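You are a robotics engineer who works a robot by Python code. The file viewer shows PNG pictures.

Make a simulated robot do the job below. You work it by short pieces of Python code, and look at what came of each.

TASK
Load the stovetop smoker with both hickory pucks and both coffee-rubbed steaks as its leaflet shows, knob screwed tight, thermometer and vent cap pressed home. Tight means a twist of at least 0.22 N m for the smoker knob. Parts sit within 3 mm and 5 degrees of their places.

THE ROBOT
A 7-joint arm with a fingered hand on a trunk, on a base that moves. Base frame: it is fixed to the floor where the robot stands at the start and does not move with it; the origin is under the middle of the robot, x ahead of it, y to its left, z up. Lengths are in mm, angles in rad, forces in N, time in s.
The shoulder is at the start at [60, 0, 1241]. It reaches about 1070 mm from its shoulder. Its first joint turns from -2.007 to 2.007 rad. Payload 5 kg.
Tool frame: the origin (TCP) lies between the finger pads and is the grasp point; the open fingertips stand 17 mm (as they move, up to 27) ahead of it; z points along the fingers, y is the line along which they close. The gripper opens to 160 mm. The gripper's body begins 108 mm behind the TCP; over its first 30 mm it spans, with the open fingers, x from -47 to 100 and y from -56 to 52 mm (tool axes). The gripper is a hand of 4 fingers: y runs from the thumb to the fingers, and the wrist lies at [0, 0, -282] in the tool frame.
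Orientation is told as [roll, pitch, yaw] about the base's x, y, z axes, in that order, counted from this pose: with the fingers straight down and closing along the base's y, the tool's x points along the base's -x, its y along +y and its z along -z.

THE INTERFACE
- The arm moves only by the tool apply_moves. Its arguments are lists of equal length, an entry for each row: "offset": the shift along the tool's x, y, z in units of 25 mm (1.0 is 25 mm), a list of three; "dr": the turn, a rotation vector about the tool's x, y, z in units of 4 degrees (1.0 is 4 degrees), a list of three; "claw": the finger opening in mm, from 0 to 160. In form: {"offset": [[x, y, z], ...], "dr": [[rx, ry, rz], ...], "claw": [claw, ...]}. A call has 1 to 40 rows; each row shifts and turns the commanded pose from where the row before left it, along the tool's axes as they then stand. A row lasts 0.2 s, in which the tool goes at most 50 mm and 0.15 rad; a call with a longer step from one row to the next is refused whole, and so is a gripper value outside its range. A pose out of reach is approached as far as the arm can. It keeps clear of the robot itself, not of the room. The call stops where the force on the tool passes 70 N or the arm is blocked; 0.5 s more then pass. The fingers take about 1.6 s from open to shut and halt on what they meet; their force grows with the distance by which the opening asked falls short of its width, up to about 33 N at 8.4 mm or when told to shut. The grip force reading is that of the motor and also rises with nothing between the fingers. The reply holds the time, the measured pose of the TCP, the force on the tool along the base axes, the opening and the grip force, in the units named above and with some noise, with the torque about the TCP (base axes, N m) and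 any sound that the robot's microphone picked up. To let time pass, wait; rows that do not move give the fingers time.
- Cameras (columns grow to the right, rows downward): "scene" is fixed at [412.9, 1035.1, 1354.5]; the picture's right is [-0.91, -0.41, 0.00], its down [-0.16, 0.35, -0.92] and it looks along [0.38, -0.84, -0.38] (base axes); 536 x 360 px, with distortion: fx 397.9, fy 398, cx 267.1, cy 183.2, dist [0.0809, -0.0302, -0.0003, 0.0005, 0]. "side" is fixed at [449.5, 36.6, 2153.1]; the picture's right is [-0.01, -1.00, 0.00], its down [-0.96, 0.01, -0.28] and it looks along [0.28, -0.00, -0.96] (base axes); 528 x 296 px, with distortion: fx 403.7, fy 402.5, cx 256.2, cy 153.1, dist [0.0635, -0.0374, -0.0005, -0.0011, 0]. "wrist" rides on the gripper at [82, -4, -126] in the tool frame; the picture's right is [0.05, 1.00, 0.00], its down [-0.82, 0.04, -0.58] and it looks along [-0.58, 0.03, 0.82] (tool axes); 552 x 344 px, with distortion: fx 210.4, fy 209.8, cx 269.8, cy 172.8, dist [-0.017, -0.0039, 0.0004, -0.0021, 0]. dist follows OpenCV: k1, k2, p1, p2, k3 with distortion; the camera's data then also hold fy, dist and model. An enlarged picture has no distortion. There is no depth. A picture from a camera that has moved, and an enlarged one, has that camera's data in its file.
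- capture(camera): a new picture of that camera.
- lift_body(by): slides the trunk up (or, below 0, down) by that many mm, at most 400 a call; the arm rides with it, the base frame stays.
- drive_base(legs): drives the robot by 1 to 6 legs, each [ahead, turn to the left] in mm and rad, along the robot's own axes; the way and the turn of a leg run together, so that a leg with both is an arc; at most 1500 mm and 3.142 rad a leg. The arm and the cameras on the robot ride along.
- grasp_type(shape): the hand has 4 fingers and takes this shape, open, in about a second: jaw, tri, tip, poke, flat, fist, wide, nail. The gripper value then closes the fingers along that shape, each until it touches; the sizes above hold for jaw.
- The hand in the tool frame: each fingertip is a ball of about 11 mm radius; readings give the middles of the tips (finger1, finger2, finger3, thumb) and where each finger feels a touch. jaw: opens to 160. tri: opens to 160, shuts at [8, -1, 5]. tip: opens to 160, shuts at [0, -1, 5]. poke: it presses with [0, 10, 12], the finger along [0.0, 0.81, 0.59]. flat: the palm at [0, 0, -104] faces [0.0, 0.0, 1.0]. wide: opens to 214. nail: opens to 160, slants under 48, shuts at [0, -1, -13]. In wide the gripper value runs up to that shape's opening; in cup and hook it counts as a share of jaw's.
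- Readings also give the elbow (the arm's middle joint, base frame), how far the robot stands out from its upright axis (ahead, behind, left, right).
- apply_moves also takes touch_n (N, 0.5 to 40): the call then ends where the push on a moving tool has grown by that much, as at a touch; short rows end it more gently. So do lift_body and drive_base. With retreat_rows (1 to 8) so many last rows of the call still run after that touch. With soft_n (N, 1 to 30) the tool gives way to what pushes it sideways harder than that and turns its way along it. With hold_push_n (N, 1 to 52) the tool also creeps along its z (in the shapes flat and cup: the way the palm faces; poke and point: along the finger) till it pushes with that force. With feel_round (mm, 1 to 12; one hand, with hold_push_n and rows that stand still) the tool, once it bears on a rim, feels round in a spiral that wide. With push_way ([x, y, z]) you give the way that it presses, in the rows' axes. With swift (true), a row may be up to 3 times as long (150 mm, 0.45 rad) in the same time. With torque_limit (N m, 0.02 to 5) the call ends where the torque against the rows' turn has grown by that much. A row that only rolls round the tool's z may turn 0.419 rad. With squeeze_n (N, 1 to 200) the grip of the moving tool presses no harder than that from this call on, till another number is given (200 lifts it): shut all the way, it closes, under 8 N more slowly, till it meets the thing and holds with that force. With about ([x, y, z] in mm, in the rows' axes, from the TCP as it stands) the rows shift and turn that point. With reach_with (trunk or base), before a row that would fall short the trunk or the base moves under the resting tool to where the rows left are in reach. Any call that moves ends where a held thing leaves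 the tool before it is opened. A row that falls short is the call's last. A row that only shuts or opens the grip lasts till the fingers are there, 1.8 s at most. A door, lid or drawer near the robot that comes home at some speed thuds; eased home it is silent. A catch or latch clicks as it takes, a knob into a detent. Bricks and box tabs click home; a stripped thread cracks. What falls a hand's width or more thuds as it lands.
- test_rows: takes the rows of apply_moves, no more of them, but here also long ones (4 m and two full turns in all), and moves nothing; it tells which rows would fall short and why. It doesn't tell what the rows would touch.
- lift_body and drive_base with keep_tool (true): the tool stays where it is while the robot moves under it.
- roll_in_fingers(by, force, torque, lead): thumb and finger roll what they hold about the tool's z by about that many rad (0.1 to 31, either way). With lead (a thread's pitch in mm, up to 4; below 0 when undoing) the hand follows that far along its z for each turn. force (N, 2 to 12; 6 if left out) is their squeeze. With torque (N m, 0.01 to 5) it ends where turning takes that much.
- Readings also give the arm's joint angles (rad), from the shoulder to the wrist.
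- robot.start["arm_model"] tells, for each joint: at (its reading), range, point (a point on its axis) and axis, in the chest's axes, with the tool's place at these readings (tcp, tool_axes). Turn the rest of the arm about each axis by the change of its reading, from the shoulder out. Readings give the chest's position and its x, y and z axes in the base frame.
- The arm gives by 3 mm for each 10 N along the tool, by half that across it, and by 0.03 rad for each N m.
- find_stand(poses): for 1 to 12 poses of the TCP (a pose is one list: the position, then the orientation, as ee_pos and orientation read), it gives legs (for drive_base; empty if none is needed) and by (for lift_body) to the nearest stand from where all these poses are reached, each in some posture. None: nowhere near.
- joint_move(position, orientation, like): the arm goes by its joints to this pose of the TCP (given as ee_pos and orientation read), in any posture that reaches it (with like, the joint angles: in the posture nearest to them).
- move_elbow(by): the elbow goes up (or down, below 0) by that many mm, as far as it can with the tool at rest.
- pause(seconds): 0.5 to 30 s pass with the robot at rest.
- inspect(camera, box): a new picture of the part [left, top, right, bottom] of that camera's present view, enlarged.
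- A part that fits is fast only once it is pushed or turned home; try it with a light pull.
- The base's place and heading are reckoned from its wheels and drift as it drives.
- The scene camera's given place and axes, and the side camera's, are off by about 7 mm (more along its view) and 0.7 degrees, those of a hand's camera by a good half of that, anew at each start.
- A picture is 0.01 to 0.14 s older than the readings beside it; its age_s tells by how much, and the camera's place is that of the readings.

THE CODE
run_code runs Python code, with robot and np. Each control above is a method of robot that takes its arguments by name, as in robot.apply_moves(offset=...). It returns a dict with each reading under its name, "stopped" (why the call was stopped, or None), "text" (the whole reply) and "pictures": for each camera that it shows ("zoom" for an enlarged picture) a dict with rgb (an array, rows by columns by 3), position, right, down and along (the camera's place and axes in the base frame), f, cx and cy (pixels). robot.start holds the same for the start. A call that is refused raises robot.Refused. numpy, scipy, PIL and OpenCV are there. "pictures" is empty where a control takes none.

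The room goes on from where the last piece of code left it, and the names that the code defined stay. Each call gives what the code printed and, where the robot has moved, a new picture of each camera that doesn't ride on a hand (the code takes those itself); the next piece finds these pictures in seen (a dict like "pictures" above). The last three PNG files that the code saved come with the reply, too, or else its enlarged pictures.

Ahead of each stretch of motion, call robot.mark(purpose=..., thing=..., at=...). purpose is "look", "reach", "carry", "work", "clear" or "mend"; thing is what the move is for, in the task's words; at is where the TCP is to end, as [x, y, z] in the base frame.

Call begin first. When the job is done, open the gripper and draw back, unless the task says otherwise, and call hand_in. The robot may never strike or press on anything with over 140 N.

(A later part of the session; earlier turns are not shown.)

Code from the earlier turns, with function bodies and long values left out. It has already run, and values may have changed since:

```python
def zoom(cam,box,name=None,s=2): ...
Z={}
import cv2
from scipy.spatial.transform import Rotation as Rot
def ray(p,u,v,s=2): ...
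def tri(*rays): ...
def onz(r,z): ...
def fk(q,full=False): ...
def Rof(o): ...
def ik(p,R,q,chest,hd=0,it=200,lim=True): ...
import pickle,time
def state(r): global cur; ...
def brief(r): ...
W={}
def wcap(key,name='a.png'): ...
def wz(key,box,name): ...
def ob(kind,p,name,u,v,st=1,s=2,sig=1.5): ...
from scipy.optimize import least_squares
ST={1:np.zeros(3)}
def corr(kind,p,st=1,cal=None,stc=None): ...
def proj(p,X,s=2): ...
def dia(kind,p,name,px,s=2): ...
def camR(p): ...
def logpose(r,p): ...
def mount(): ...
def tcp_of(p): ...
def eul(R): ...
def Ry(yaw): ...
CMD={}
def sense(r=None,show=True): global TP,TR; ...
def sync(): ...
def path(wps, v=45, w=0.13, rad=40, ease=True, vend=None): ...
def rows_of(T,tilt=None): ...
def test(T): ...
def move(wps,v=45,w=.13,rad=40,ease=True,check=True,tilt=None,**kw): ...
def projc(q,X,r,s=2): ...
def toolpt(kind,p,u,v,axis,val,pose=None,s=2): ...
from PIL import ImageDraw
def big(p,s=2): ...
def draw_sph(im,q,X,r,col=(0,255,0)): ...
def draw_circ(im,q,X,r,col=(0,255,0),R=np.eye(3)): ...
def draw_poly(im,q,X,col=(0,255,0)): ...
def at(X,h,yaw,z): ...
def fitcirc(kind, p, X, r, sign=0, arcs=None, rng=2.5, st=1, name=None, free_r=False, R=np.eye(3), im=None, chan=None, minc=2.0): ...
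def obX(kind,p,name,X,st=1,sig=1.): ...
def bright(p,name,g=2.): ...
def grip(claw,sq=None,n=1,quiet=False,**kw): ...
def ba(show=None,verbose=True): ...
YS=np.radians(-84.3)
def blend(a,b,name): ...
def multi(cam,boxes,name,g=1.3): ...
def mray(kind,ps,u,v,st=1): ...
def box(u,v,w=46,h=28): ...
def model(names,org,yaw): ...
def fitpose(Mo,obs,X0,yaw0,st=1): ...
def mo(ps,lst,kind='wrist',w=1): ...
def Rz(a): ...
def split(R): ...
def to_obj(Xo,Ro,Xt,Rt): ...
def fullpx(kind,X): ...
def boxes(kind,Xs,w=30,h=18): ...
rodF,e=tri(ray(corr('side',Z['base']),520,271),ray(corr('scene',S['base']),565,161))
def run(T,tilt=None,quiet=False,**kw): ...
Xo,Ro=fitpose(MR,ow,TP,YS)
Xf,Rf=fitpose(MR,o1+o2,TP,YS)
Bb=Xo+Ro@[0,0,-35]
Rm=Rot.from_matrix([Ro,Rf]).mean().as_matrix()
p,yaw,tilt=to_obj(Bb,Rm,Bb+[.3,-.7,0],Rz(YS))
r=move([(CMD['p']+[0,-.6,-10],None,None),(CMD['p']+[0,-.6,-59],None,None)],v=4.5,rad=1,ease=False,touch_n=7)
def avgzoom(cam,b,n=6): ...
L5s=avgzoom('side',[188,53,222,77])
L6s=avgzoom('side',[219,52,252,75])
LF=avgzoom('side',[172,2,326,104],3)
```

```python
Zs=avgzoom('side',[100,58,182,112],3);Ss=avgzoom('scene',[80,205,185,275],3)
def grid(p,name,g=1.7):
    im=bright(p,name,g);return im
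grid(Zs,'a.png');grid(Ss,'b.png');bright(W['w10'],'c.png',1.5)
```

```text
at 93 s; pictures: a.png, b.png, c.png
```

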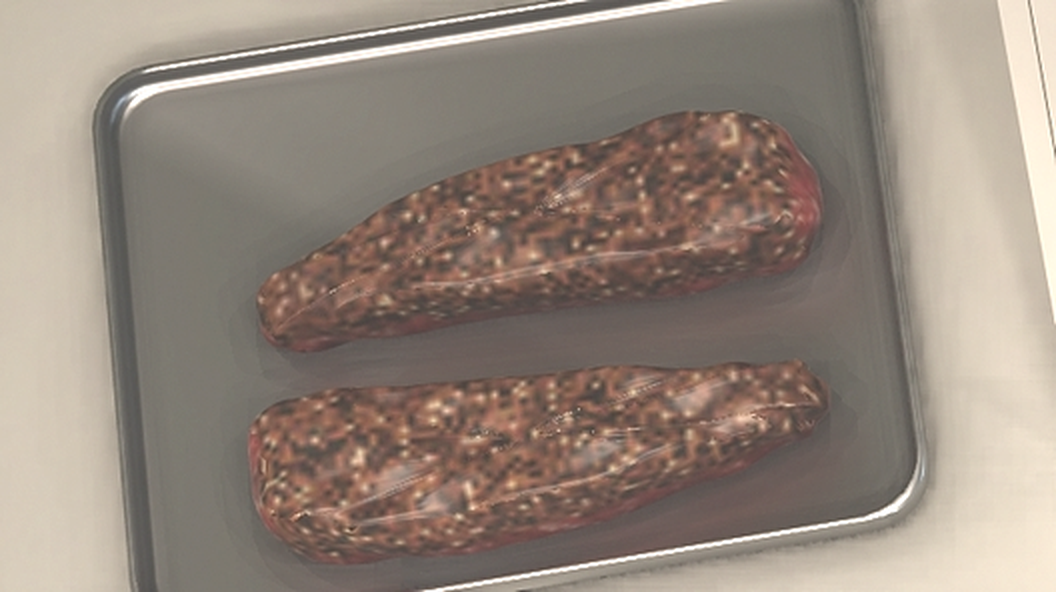

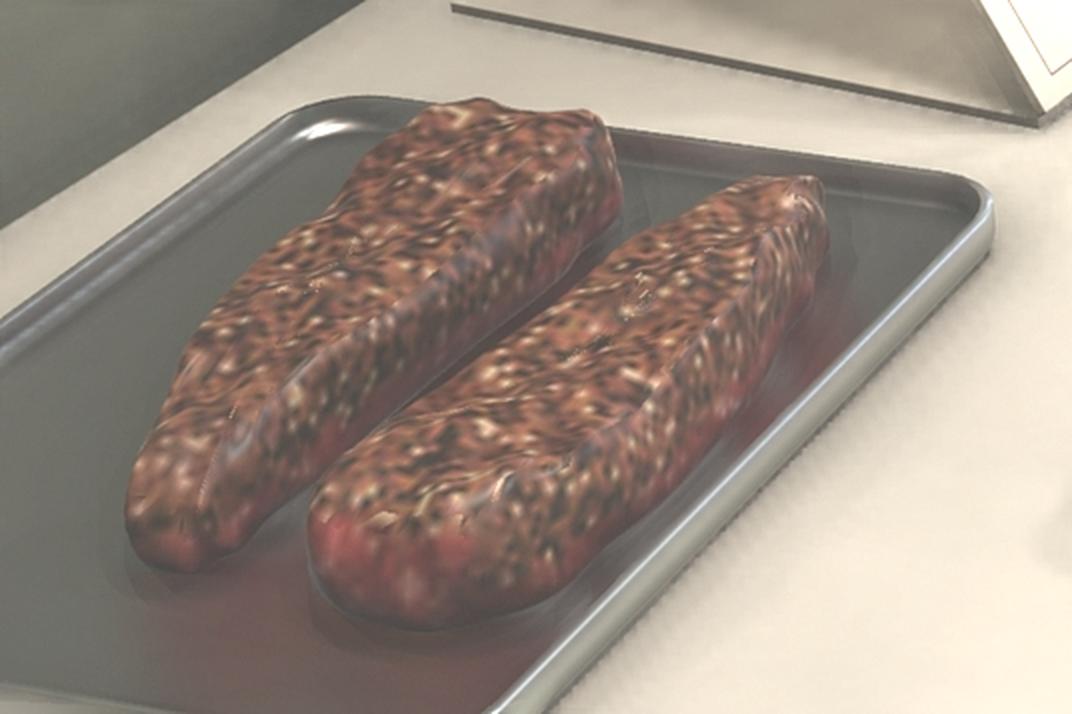

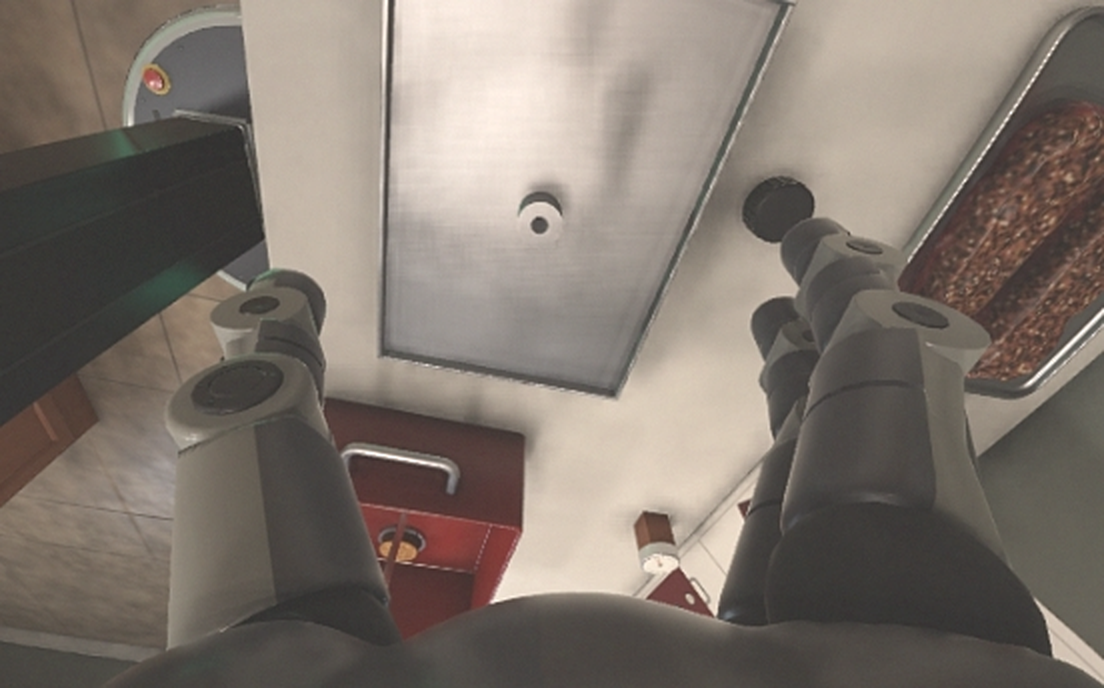

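```python
from scipy.interpolate import PchipInterpolator,CubicSpline
OL={}
OL['far_side']=[(257,305),(260,288),(272,273),(310,258),(345,233),(380,207),(420,187),(470,168),(530,153),(580,144),(620,134),(660,117),(695,111),(740,111),(765,117),(790,138),(812,168),(822,200),(820,235),(806,260),(785,273),(740,283),(690,293),(620,301),(540,310),(460,323),(390,336),(345,342),(310,352),(285,350),(266,335)]
OL['near_side']=[(249,460),(251,430),(262,412),(285,398),(330,389),(400,386),(470,379),(540,374),(600,366),(640,365),(690,369),(740,362),(800,361),(815,372),(829,395),(826,420),(808,436),(780,450),(740,470),(690,490),(630,508),(570,528),(510,545),(460,554),(400,557),(360,564),(325,561),(290,545),(262,518),(251,490)]
OL['far_scene']=[(125,515),(128,490),(140,455),(160,415),(178,365),(195,330),(225,295),(265,252),(300,225),(322,217),(345,185),(365,153),(405,125),(430,105),(470,98),(490,98),(515,110),(550,112),(585,109),(603,120),(613,150),(622,185),(620,215),(595,245),(565,275),(520,310),(470,350),(420,395),(310,485),(270,515),(245,545),(215,562),(185,572),(150,565),(132,545)]
OL['near_scene']=[(308,535),(311,505),(325,475),(360,440),(410,405),(460,370),(510,335),(560,298),(600,262),(640,232),(690,210),(720,188),(750,176),(790,176),(815,178),(825,200),(830,240),(818,285),(795,320),(770,365),(735,415),(690,470),(650,512),(605,548),(575,580),(535,605),(480,620),(430,629),(385,625),(345,607),(318,575)]
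OL['l5n']=[(335,271),(339,250),(349,239),(370,235),(400,239),(440,248),(480,257),(520,267),(550,278),(580,287),(605,291),(617,297),(624,308),(621,317),(605,323),(570,328),(530,330),(495,327),(460,323),(420,317),(390,314),(365,308),(346,296),(337,284)]
OL['l5f']=[(375,147),(379,127),(390,114),(410,111),(440,115),(480,125),(520,134),(560,144),(590,155),(620,165),(645,168),(659,174),(666,186),(663,195),(647,201),(612,206),(572,208),(537,205),(502,201),(462,194),(432,191),(406,185),(387,172),(377,160)]
OL['l6n']=[(388,335),(382,350),(381,365),(388,380),(400,389),(540,411),(570,410),(600,409),(625,404),(634,395),(632,385)]
ims=[]
for p,ks,nm in ((Zs,['far_side','near_side'],'a.png'),(Ss,['far_scene','near_scene'],'b.png'),(L5s,['l5n','l5f'],'c.png')):
    im=bright(p,nm,1.6);D=ImageDraw.Draw(im)
    for k in ks:
        for x,y in OL[k]: D.ellipse([x-2,y-2,x+2,y+2],fill=(0,255,0))
    im.save(nm)
# leaflet rectification
def Hside(p): # pixel(2x) -> normalized side-camera coords
    return np.array([[1/(2*p['f']),0,(-.25-p['cx'])/p['f']],[0,1/(2*p['f']),(-.25-p['cy'])/p['f']],[0,0,1]])
def apH(H,uv): uv=np.atleast_2d(uv).astype(float);x=np.c_[uv,np.ones(len(uv))]@H.T;return x[:,:2]/x[:,2:]
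Hl=cv2.getPerspectiveTransform(apH(Hside(LF),[(109,76),(938,29),(901,519),(196,561)]).astype(np.float32),np.array([(0,0),(420,0),(420,297),(0,297)],np.float32))
def leafcam(p,pairs):
    X=np.array([a for a,b in pairs],float);uv=apH(Hl@Hside(p),[b for a,b in pairs])
    A=np.linalg.lstsq(np.c_[X,np.ones(len(X))],uv,rcond=None)[0];Hi=np.linalg.inv(Hl@Hside(p))
    f=lambda Y:apH(Hi,np.c_[np.atleast_2d(Y),np.ones(len(np.atleast_2d(Y)))]@A)
    print(A.T.round(4).tolist(),(f(X)-[b for a,b in pairs]).round(1).tolist());return f,A
a,b=132.2,97.2
f5,A5=leafcam(L5s,[((-a,b,0),(334,122)),((a,b,0),(752,205)),((a,-b,0),(676,432)),((-a,-b,0),(259,347)),((-a,-b,-96.5),(269,417)),((a,-b,-96.5),(685,499))])
print('rack corner',f5([-124.8,89.7,-40]),'rod',f5([0,0,39.3]))
f6,A6=leafcam(L6s,[((a,b,0),(750,241)),((a,-b,0),(669,442)),((-a,-b,0),(304,367)),((-a,-b,-96.5),(311,431)),((a,-b,-96.5),(676,503))])
```

```text
[[0.1999, 0.0721, 0.0009, 58.3245], [0.0605, -0.1675, -0.1076, 166.0598]] [[-2.1, -1.6], [2.1, 1.5], [-0.7, -1.2], [0.7, 1.2], [1.4, 0.3], [-1.4, -0.3]]
rack corner [[345.26 161.5 ]] rod [[502.04 249.06]]
[[0.172, 0.0611, -0.0022, 159.2235], [0.0519, -0.1438, -0.0942, 170.8622]] [[0.0, 0.0], [0.5, -0.5], [-0.5, 0.5], [0.4, -0.5], [-0.5, 0.5]]
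at 93 s; pictures: a.png, b.png, c.png
```

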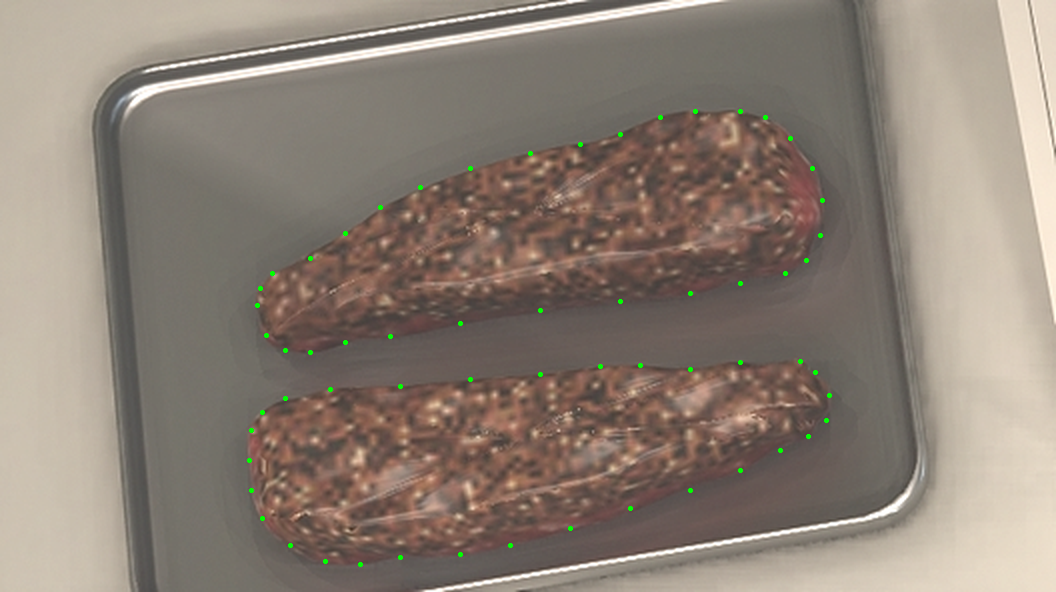

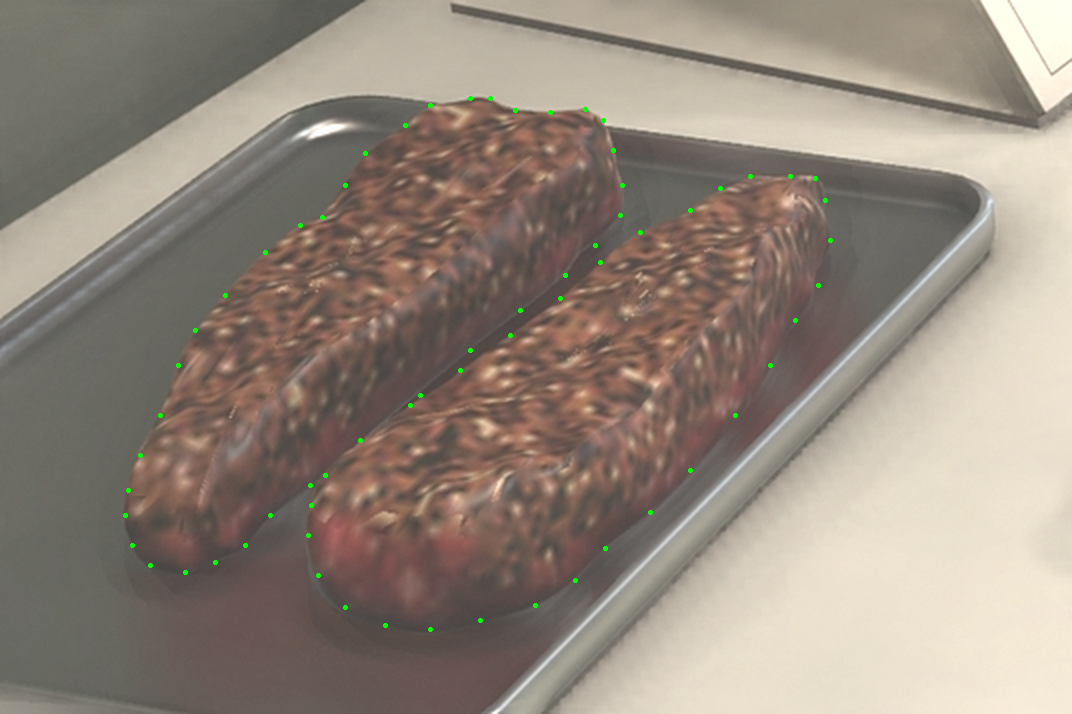

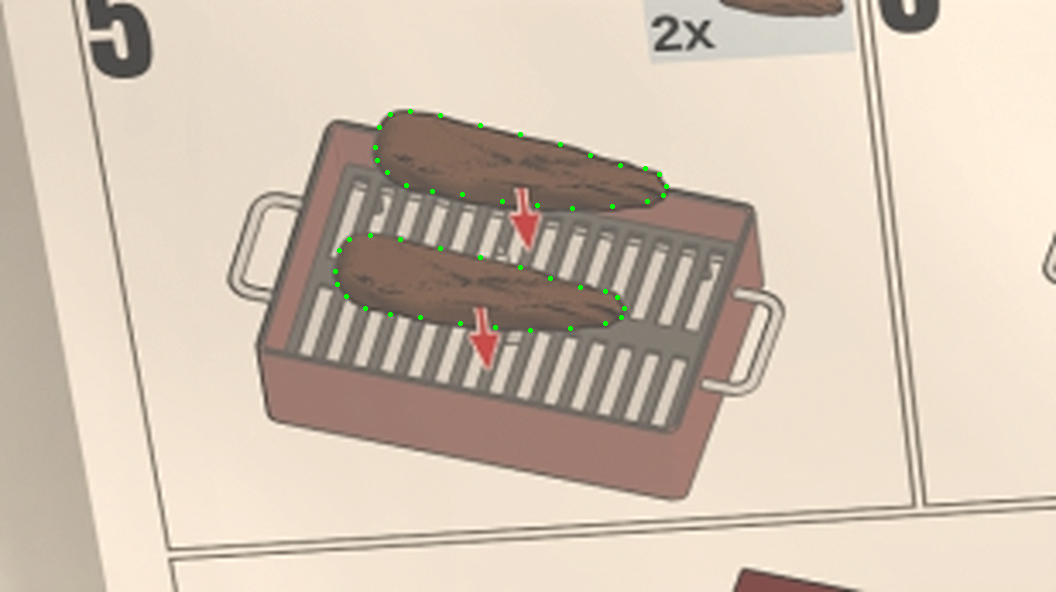

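```python
XS=np.array([-1,-.97,-.9,-.76,-.55,-.3,0,.3,.55,.76,.9,.97,1.]);NS=len(XS)
sfine=np.sin(np.linspace(-np.pi/2,np.pi/2,90));ang=np.linspace(0,2*np.pi,48,endpoint=False)
def surf(sh):
    x0,x1,e=sh[:3];yc,w,tp,bt=[PchipInterpolator(XS,a)(sfine)[:,None] for a in sh[3:].reshape(4,NS)]
    c=np.sign(np.cos(ang))*np.abs(np.cos(ang))**(2/e);s=np.sign(np.sin(ang))*np.abs(np.sin(ang))**(2/e)
    X=((x0+x1)/2+(x1-x0)/2*sfine)[:,None]+0*c
    return np.stack([X,yc+w*c,(tp+bt)/2+(tp-bt)/2*s],-1).reshape(-1,3)
def normals(o,closed=True):
    o=np.array(o,float);t=np.roll(o,-1,0)-o;t/=np.linalg.norm(t,axis=1)[:,None];t2=np.roll(t,1,0)
    if not closed: t[-1]=t[-2];t2[0]=t[0]
    t=t+t2;t/=np.linalg.norm(t,axis=1)[:,None];n=np.c_[t[:,1],-t[:,0]]
    if ((o-o.mean(0))*n).sum()<0: n=-n
    return o,t,n
ON={k:normals(v,k!='l6n') for k,v in OL.items()}
def silres(uv,k,pxmm):
    o,t,n=ON[k];dt=uv@t.T-(o*t).sum(1);dn=uv@n.T-(o*n).sum(1)
    sc=dn/pxmm-(dt/pxmm)**2/25-np.maximum(0,dn/pxmm-12)*3
    return sc.max(0)
qS=corr('side',Zs);qC=corr('scene',Ss);Z0=859.
sh0=np.r_[-92,92,3,np.zeros(NS),[8,17,23,27,27,27,26,23,19,15,12,8,3],[20,26,29,30,30,30,29,28,26,24,22,18,14],[9,4,1,0,0,0,0,0,0,0,1,3,8]]
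def place(S_,x,y,yaw,z): return S_@Rz(yaw).T+[x,y,z]
def sres(x):
    sh=x[10:];S_=surf(sh);N=place(S_,x[0],x[1],x[2]/50,Z0);F=place(S_,x[3],x[4],x[5]/50,Z0)
    out=[silres(proj(qS,N),'near_side',3.2),silres(proj(qS,F),'far_side',3.2),silres(proj(qC,N),'near_scene',4),silres(proj(qC,F),'far_scene',4),
         silres(f5(S_+[0,-x[6],x[7]]),'l5n',1.55),silres(f5(S_+[0,x[6],x[7]]),'l5f',1.55),silres(f6(S_+[0,-x[6],-40]),'l6n',1.35)*.7]
    yc,w,tp,bt=sh[3:].reshape(4,NS)
    out+=[(sh-sh0)[3:]/12,[(sh[2]-3)/.7,x[8],x[9]],bt[3:-3]/1.5,np.diff(yc)/4,np.diff(tp[2:-2],2)/2.5]
    return np.concatenate(out)
x0=np.r_[1015,432,np.radians(-83)*50,1078,432,np.radians(101)*50,52.5,28,0,0,sh0]
t=time.time();sol=least_squares(sres,x0,diff_step=None,x_scale=1,jac='3-point',loss='soft_l1',max_nfev=40);xs=sol.x;print(time.time()-t,np.sqrt(np.mean(sol.fun**2)))
print('near',xs[:2],np.degrees(xs[2]/50),'far',xs[3:5],np.degrees(xs[5]/50),'Y0',xs[6],'zexp',xs[7]);SH=xs[10:];print(SH[:3]);print(SH[3:].reshape(4,NS).round(1))
SF=surf(SH);print('bbox',SF.min(0),SF.max(0))
def drawS(im,uv,col=(0,255,0)):
    m=np.zeros((im.height,im.width),np.uint8);U=uv.reshape(90,48,2)
    for i in range(89): cv2.fillConvexPoly(m,cv2.convexHull(np.round(U[i:i+2].reshape(-1,2)).astype(np.int32)),1)
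    for c in cv2.findContours(m,cv2.RETR_EXTERNAL,cv2.CHAIN_APPROX_NONE)[0]: ImageDraw.Draw(im).line([tuple(p) for p in c[:,0]],fill=col)
N=place(SF,xs[0],xs[1],xs[2]/50,Z0);F=place(SF,xs[3],xs[4],xs[5]/50,Z0)
im=bright(Ss,'a.png',1.6);drawS(im,proj(qC,N));drawS(im,proj(qC,F));im.save('a.png')
im=bright(L5s,'b.png',1.4);drawS(im,f5(SF+[0,-xs[6],xs[7]]));drawS(im,f5(SF+[0,xs[6],xs[7]]))
for s_ in (-1,1): ImageDraw.Draw(im).line([tuple(p) for p in f5([[0,s_*xs[6],60],[0,s_*xs[6],-40]])],fill=(0,0,255))
im.save('b.png')
im=bright(L6s,'c.png',1.4);drawS(im,f6(SF+[0,-xs[6],-40]));im.save('c.png')
```

```text
93.48100900650024 0.7330240772424675
near [1003.97  433.74] -82.37146712876502 far [1075.25  441.55] 102.0099080555005 Y0 52.46492747445063 zexp 52.005007209144466
[-89.69  88.48   5.14]
[[-0.1  0.4  0.2 -1.8 -2.5 -1.8 -2.1 -0.8  1.3  4.6  7.1  7.4  7.7]
 [ 5.2 13.6 20.9 25.  26.2 24.3 23.  20.4 15.3 11.5 10.3  7.8  4.1]
 [21.1 24.3 29.2 31.3 30.5 29.1 29.8 30.3 28.2 25.3 22.1 19.5 17.8]
 [ 4.4  3.3  1.2 -1.4 -0.5 -2.  -0.6  0.6 -1.5 -1.5  1.2  2.5  7.6]]
bbox [-89.69 -28.64  -2.03] [88.48 23.68 31.33]
at 93 s; pictures: a.png, b.png, c.png
```

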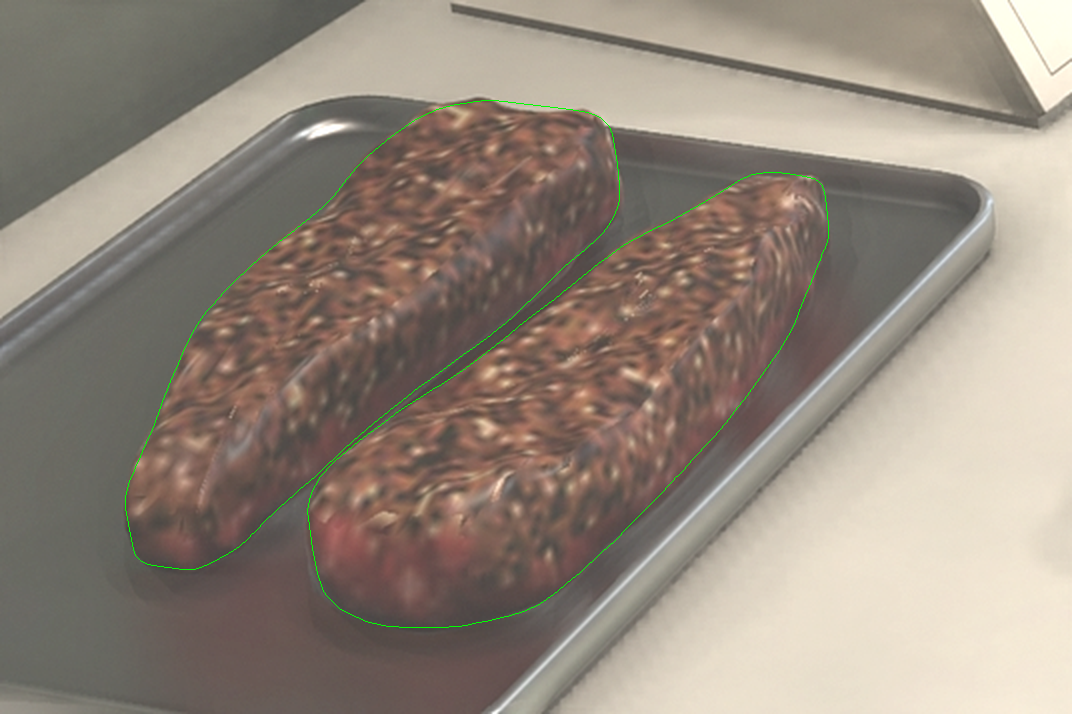

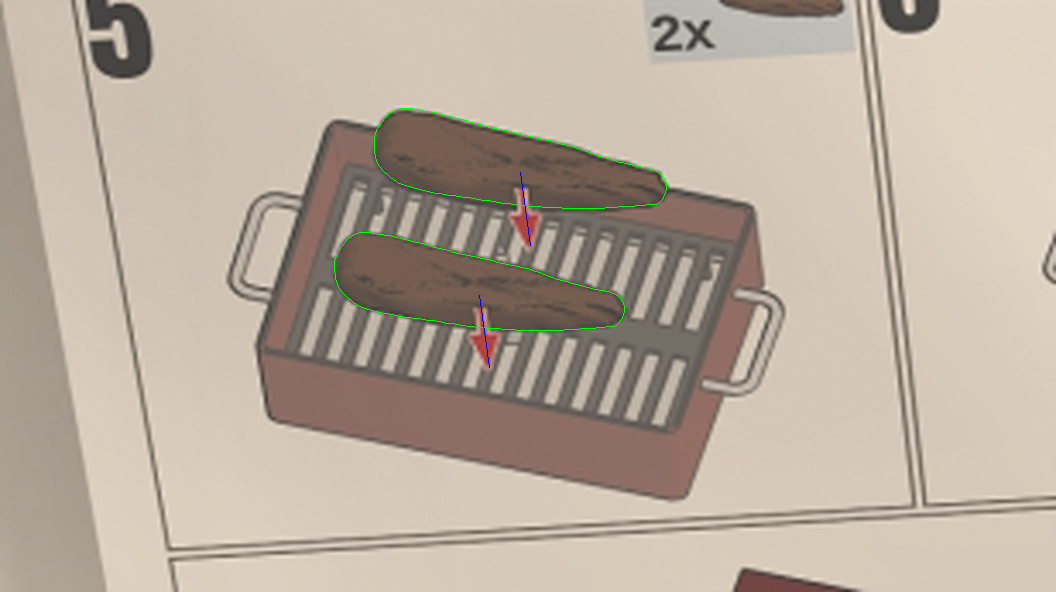

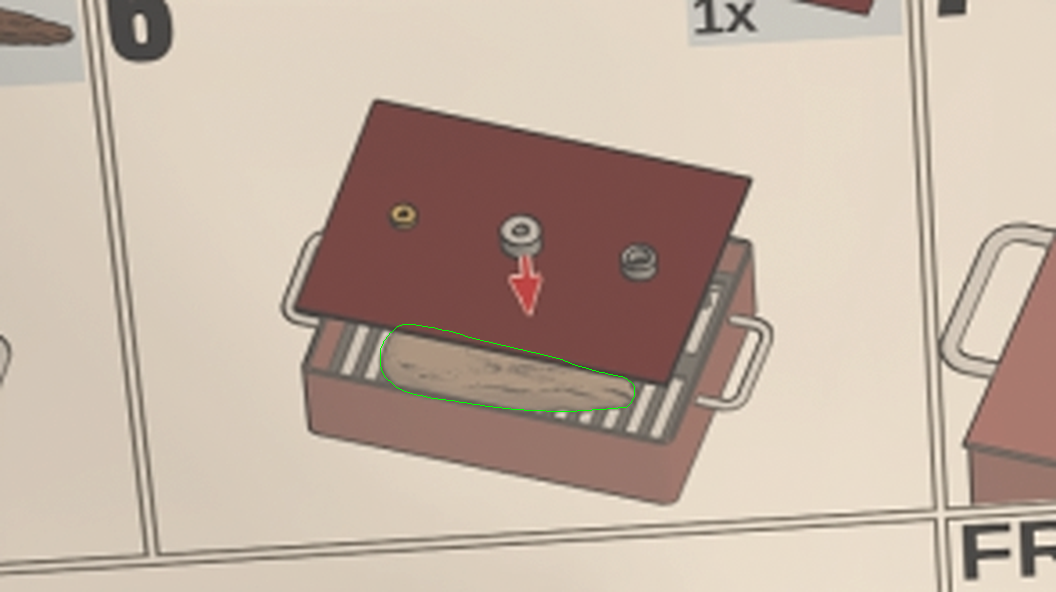

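```python
robot.mark(purpose='clear',thing='rack',at=[692,-10,1040])
r=grip(44,n=2,quiet=True);print(r['grip_width'],r['ft_force']);assert r['grip_width']>38
r=move([(CMD['p']+[0,0,85],None,60),([740,60,1060],CMD['yaw']-.25,120)],v=40,tilt=[0,0,0],quiet=True)
robot.mark(purpose='reach',thing='coffee-rubbed steak',at=[1083,440,876])
bias=CMD['p']-TP;c0=np.array(cur['chest position']);h0=cur['robot x, y, heading']
r=state(robot.drive_base(legs=[[97,0]]));brief(r);print(h0,r['robot x, y, heading'])
sense(r,show=False);CMD['p']=TP.copy();dh=r['robot x, y, heading'][2]-h0[2];CMD['yaw']+=dh;CMD['R']=Ry(CMD['yaw']);sense()
r=state(robot.grasp_type(shape='wide'));brief(r);CMD['claw']=214;sense(r)
H3=zoom('scene',[200,60,390,230],'a.png');wcap('w13','b.png');Zr=zoom('side',[215,140,330,225],'c.png')
```

```text
45.1 [0.0, 0.2, 0.0]
t 98.5 pos [832.6, 77.6, 1059.5] ori [0.0, 0.003, -2.381] F [-0.5, -0.7, -0.3] T [0.01, -0.01, 0.02] w 119.5 ff 0.1 stop None
 q [-0.105, 0.209, -0.269, 2.222, -0.133, 0.836, 0.569] tips [[29.6, 70.0, 6.8], [0.1, 70.1, 6.8], [-29.9, 124.6, -15.2], [0.2, -73.4, 4.0]] chest [370.2, 43.3, 1240.8]
[277.0, 24.3, 0.203] [370.7, 39.4, 0.204]
cam-tcp [ 832.    79.3 1059.9] [   -1.     1. -2383.] minus cmd [0. 0. 0.] [ 2. -0. -1.]
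t 99.4 pos [832.8, 77.5, 1059.4] ori [0.0, 0.003, -2.383] F [-0.2, 1.2, 0.8] T [-0.03, -0.01, 0.01] w 211.7 ff 0.1 stop None
 q [-0.105, 0.209, -0.269, 2.222, -0.133, 0.836, 0.569] tips [[29.9, 116.6, -10.7], [-0.8, 118.1, -11.5], [-30.1, 118.6, -12.5], [-0.1, -116.5, -14.2]] chest [370.5, 43.4, 1240.8]
cam-tcp [ 832.2   79.1 1059.8] [   -1.     1. -2383.] minus cmd [ 0.2 -0.2 -0.1] [ 2. -0. -2.]
at 99 s; pictures: scene, side, a.png, b.png, c.png
```

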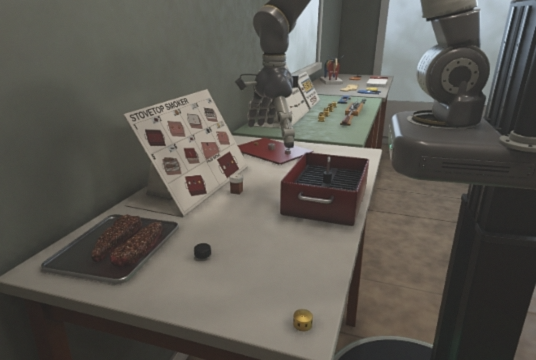

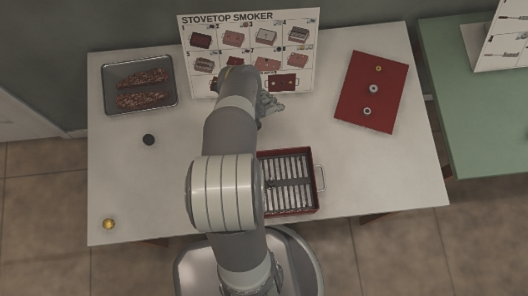

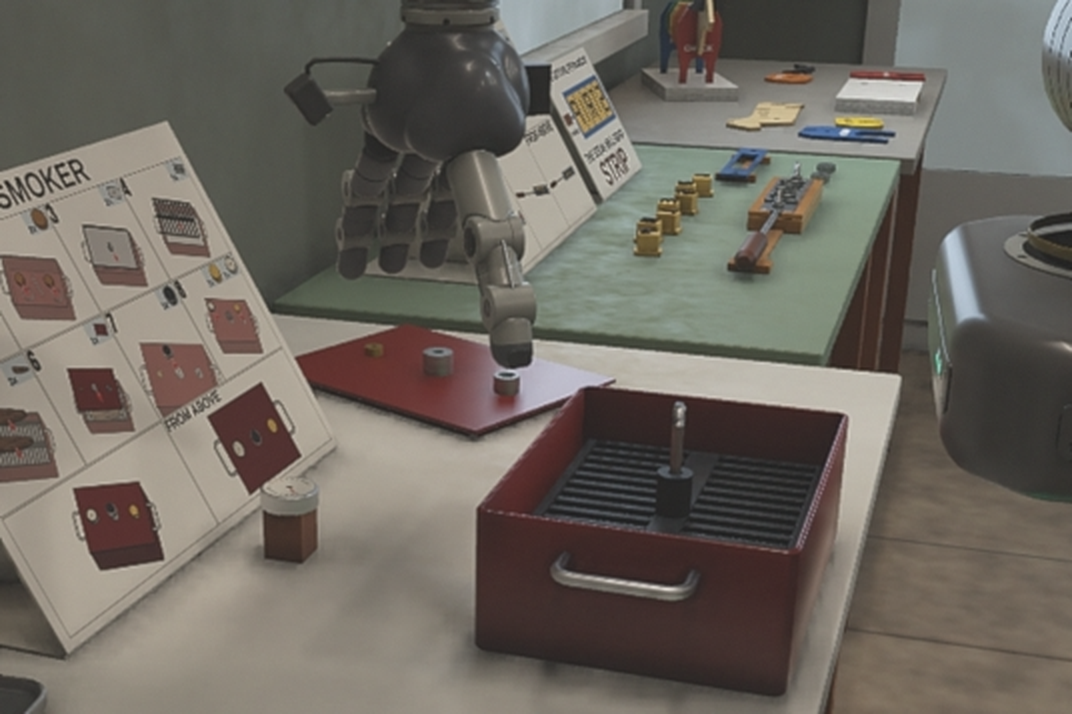

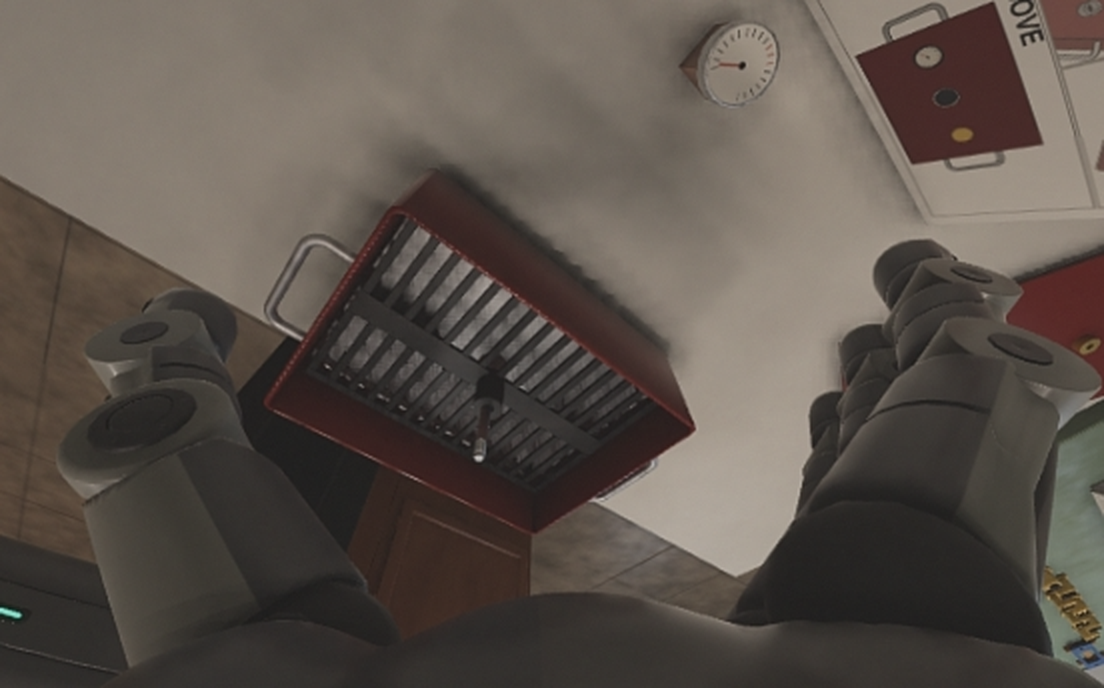

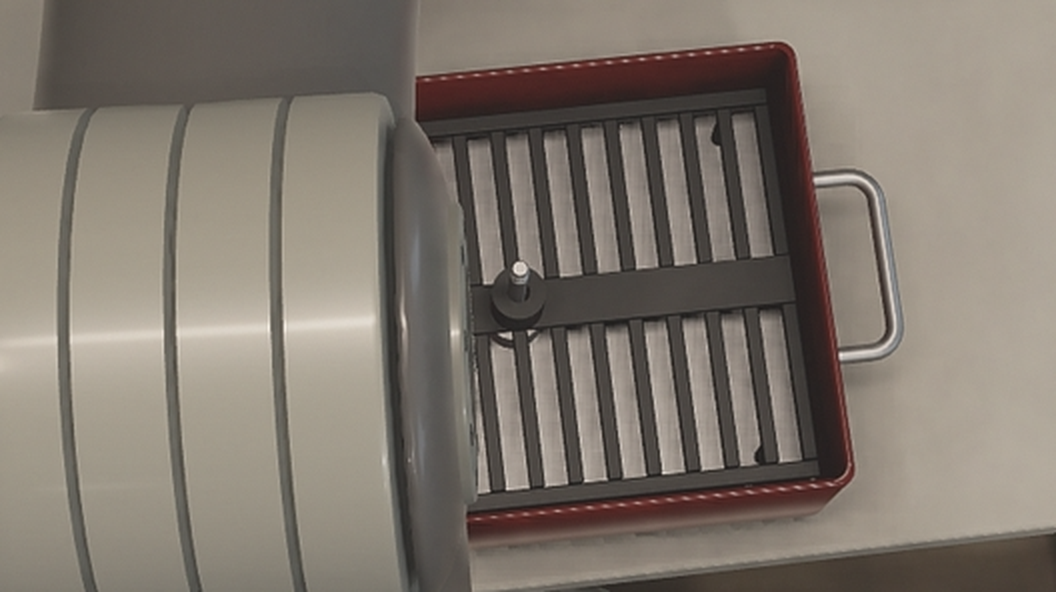

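```python
M2=multi('wrist',[box(370,33),box(240,222),box(140,200),box(340,212)],'a.png',1.3)
H4=zoom('scene',[240,75,305,160],'b.png')
qq=corr('scene',H3);print('rack hub top z',[ (z,np.linalg.norm(onz(ray(qq,675,472),z)[:2]-rodF[:2]).round(1)) for z in(940,942,944,946)])
```

```text
rack hub top z [(940, np.float64(11.6)), (942, np.float64(6.3)), (944, np.float64(1.0)), (946, np.float64(4.3))]
at 99 s; pictures: a.png, b.png
```

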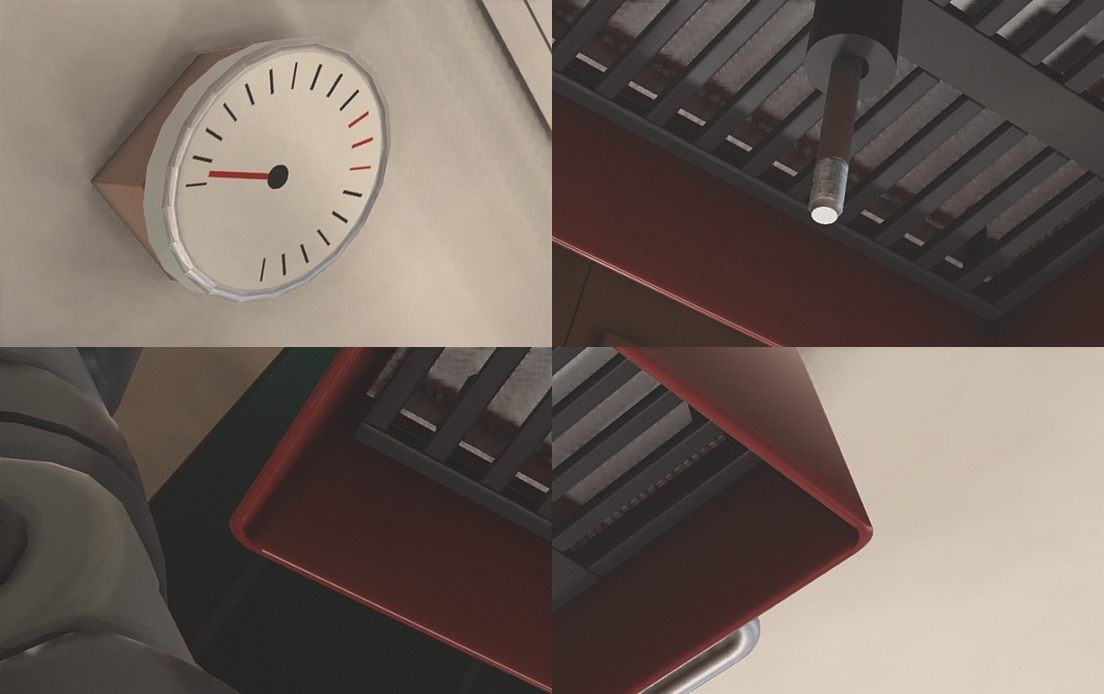

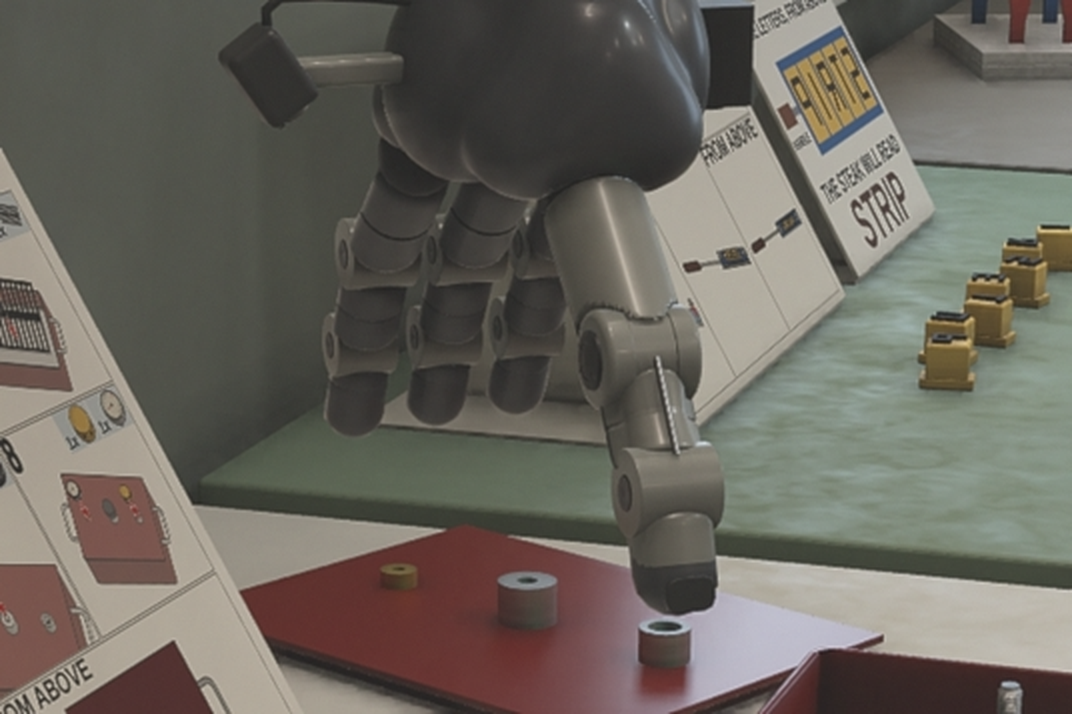

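```python
ST[2]=np.zeros(3)
for n,u,v,sg in [('thermo',278,177,1),('rod',824.5,215,1),('bNL',237,532,5),('bFR',868,537,5),('blockNL',92,181,2)]:
    p_,u_,v_=mray('wrist',M2,u,v);ob('wrist',p_,n,u_,v_,st=2,s=1,sig=sg)
ba(show=['rod','thermo','knob','cap','lhub'])
for key,L in (('w13',[(146,333),(140,421),(970,272),(1018,348)]),('w10',[(260,305),(237,386),(864,247),(920,315)]),('w2',[(366,311),(237,383),(770,235),(895,307)])):
    ps=tcp_of(W[key]);print(key,[toolpt('wrist',W[key],u,v,0,x,pose=ps)[1:].round(0).tolist() for (u,v),x in zip(L,(14,15,41,42))])
qS=corr('side',Z['steak']);zr=867.5
rim={'R':[(768,90),(812,400)],'L':[(190,175),(216,505)],'N':[(290,548),(770,468)],'F':[(240,122),(700,46)]}
for nm,(x,y,yw) in dict(near=(xs[0],xs[1],xs[2]/50),far=(xs[3],xs[4],xs[5]/50)).items():
    print(nm,{k:[(Rz(yw).T@(onz(ray(qS,u,v),zr)-[x,y,0]))[:2].round(0).tolist() for u,v in L] for k,L in rim.items()})
print('leaflet left edge',tri(ray(corr('side',LF),109,76),ray(corr('scene',seen['scene']),123.5,113,1)),onz(ray(corr('side',LF),196,561),857))
```

```text
{'side': array([ 1.68,  5.01, -4.42, -4.58, -9.74, -3.52]), 'scene': array([ 5.16,  5.59, -3.8 ,  0.66, -6.46, -7.9 ]), 'wrist': array([-1.  ,  0.91, -0.6 ,  1.84, -0.2 ,  1.65])} {1: array([0., 0., 0.]), 2: array([-0.5 , -0.62,  3.87])} rms 0.38
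sd cal [0.54 0.66 0.55 1.73 1.63 1.8 ]
view rms [0.5  0.73 0.44 0.52 0.54 0.41]
rod [697.6   0.3 993.1] [0.6 0.7 0.7]
thermo [964.5  57.9 908.9] [0.7 0.8 0.9]
knob [857.8 404.3 880.2] [1.5 1.1 1.9]
cap [582.2 509.  879.7] [1.2 1.2 1.2]
lhub [1034.4 -353.6  887.7] [1.7 1.7 1.9]
w13 [[-109.0, -31.0], [-85.0, -64.0], [110.0, -26.0], [86.0, -64.0]]
w10 [[-87.0, -14.0], [-71.0, -52.0], [89.0, -13.0], [74.0, -53.0]]
w2 [[-55.0, -15.0], [-72.0, -51.0], [64.0, -7.0], [71.0, -50.0]]
near {'R': [[108.0, 136.0], [115.0, -7.0]], 'L': [[-134.0, 130.0], [-129.0, -20.0]], 'N': [[-99.0, -42.0], [96.0, -34.0]], 'F': [[-113.0, 152.0], [81.0, 161.0]]}
far {'R': [[-111.0, -56.0], [-107.0, 87.0]], 'L': [[131.0, -69.0], [137.0, 81.0]], 'N': [[110.0, 106.0], [-86.0, 113.0]], 'F': [[108.0, -89.0], [-86.0, -83.0]]}
leaflet left edge (array([1161.81,  275.56, 1122.8 ]), [0.7, 0.7]) [1012.48  267.64  857.  ]
at 99 s; pictures: none, as the robot has not moved
```

```python
def w2s(X,st=2):
    s=ST[st];C0=np.array([700,0,0.]);return Rz(-s[2]/1000)@(np.array(X,float)-C0-np.r_[s[:2],0])+C0
def s2w(X,st=2):
    s=ST[st];C0=np.array([700,0,0.]);return Rz(s[2]/1000)@(np.array(X,float)-C0)+C0+np.r_[s[:2],0]
yF=xs[5]/50;yg=yF+np.radians(186.5-90-360)-ST[2][2]/1000
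tg=w2s(np.r_[xs[3:5],0]+Rz(yF)@[4,-3.2,0]);print(tg,np.degrees(yg))
T=path([([915,335,1040],-2.7,200),(np.r_[tg[:2],990],yg,190),(np.r_[tg[:2],935],yg,188)],rad=50)
test(np.vstack([T,np.r_[tg[:2],890,yg,188],np.r_[tg[:2],876,yg,188]]))
```

```text
[1079.77  445.28    0.  ] -161.71174687177606
16 rows every row is in reach
fingertips at the last pose, as now bent (base frame): [[1146.0, 344.0, 887.0], [1118.0, 333.0, 887.0], [1089.0, 324.0, 888.0], [1044.0, 557.0, 890.0]]
at 99 s; pictures: scene, side
```

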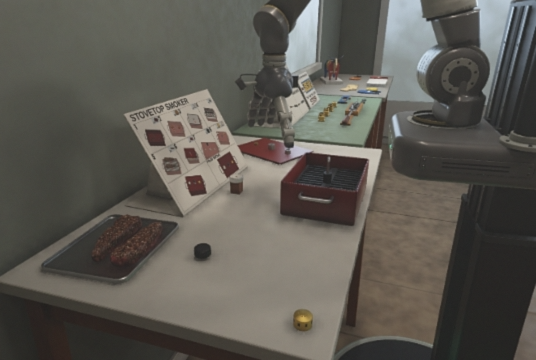

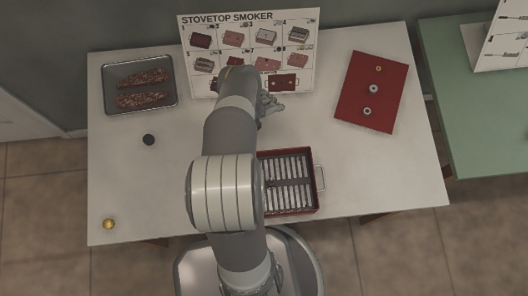

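```python
r=run(T,tilt=[np.radians(-1.3),0,0])
A=wz('w14',[120,40,430,235],None);im=bright(A,'a.png',1.7);q=corr('wrist',A,2)
drawS(im,proj(q,F));drawS(im,proj(q,N),(0,200,255));im.save('a.png')
print(TR@[0,-100,0],TR@[0,100,0])
zoom('scene',[60,160,200,295],'b.png')
```

```text
t 102.7 pos [1080.0, 444.0, 934.2] ori [0.02, -0.003, -2.819] F [1.0, -0.5, 0.1] T [0.03, -0.02, 0.0] w 191.2 ff 0.1 stop None
 q [-0.421, 1.269, -0.232, 0.679, -0.197, 1.443, 1.306] tips [[30.1, 105.7, -3.1], [-0.2, 104.1, -1.6], [-29.5, 104.7, -2.2], [0.4, -105.9, -4.8]] chest [370.5, 43.5, 1240.8]
  {"joints allow a turn about the tool's z of": [1.92, -4.538]}
cam-tcp [1081.8  443.5  935.1] [   18.    -3. -2820.] minus cmd [ 2.  -1.8  0.1] [3. 4. 2.]
[-31.61  94.85  -1.85] [ 31.61 -94.85   1.85]
at 103 s; pictures: scene, side, a.png, b.png
```

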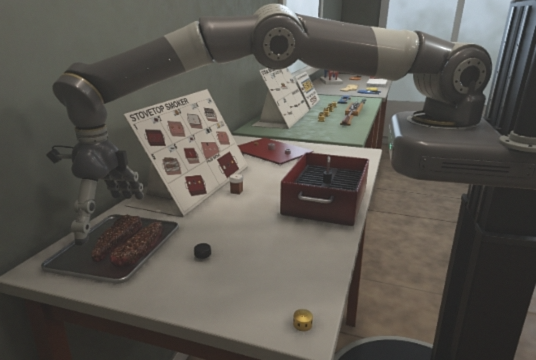

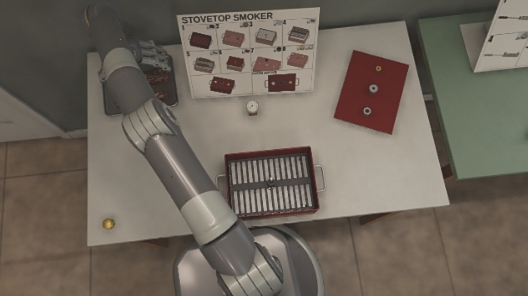

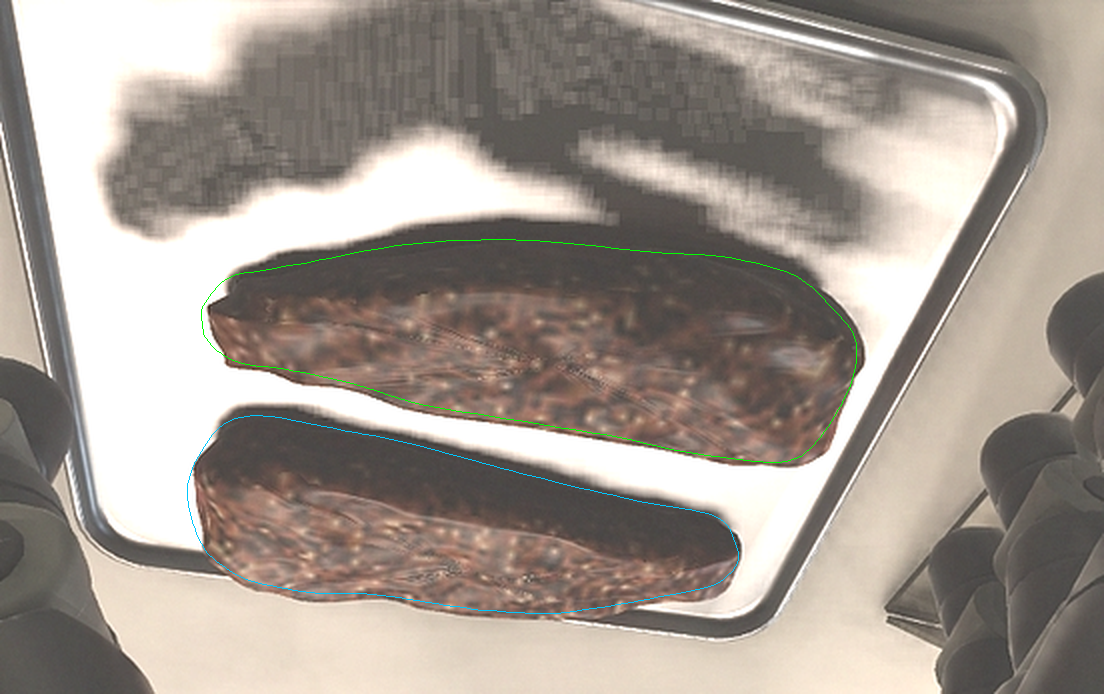

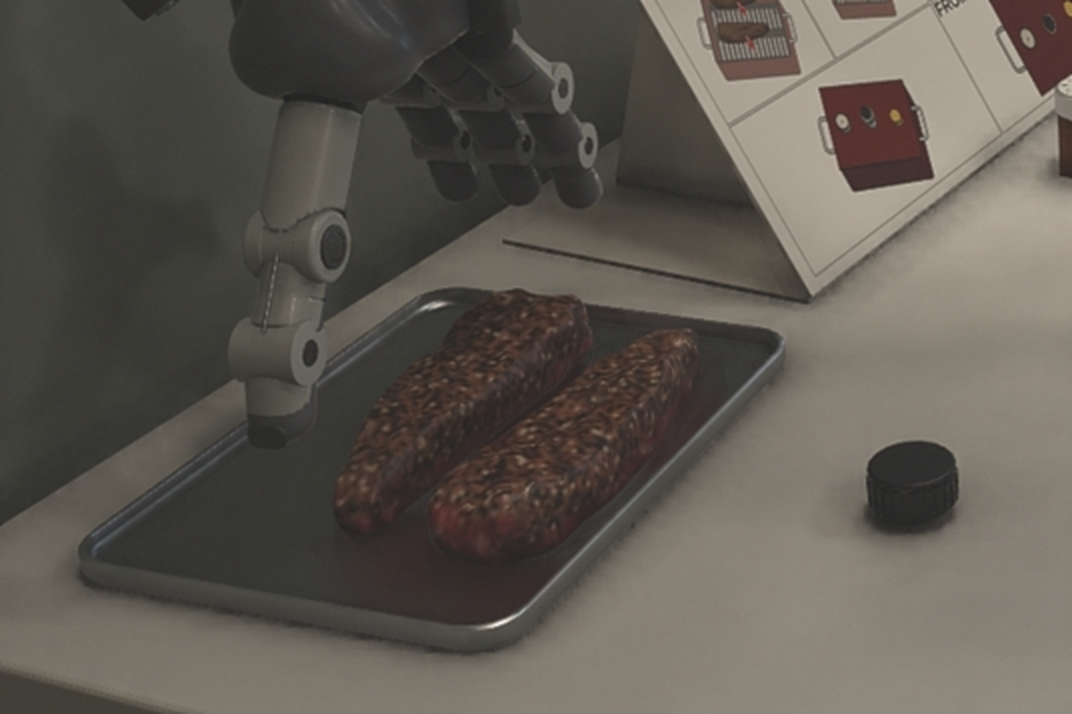

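```python
sh=(onz(ray(q,535+5,340+2),875)-onz(ray(q,535,340),875));print('shift',sh)
Fo=np.r_[xs[3:5],Z0]+sh
def tips_in(Fo,yaw,dp=np.zeros(3)):
    return [(Rz(yaw).T@(s2w(TP+dp+TR@(np.array(t)+[0,0,4.5]))-Fo)).round(1).tolist() for t in cur['fingertips']]
dz=877.5-TP[2];print(tips_in(Fo,yF,np.array([0,0,dz])))
print('tip pts',[(Rz(yF).T@(onz(ray(q,u,v),z)-Fo)).round(1) for u,v,z in((208,312,876),(228,365,877),(231,280,864),(863,350,873),(835,440,880))])
print('rim',[(Rz(yF).T@(onz(ray(q,u,v),867.5)-Fo)).round(1) for u,v in((925,330),(860,440),(985,225))])
```

```text
shift [-0.06 -1.51  0.  ]
[[-98.2, -47.3, 19.0], [-100.2, -17.0, 17.5], [-104.2, 12.0, 18.2], [108.5, 6.7, 16.8]]
tip pts [array([88.4,  4.3, 17. ]), array([83.9, 18.9, 18. ]), array([85.8, -0.4,  5. ]), array([-91.5, -11.5,  14. ]), array([-91.6,  14.6,  21. ])]
rim [array([-109.9,  -18.1,    8.5]), array([-107.3,   20.3,    8.5]), array([-111.4,  -48.6,    8.5])]
at 103 s; pictures: none, as the robot has not moved
```

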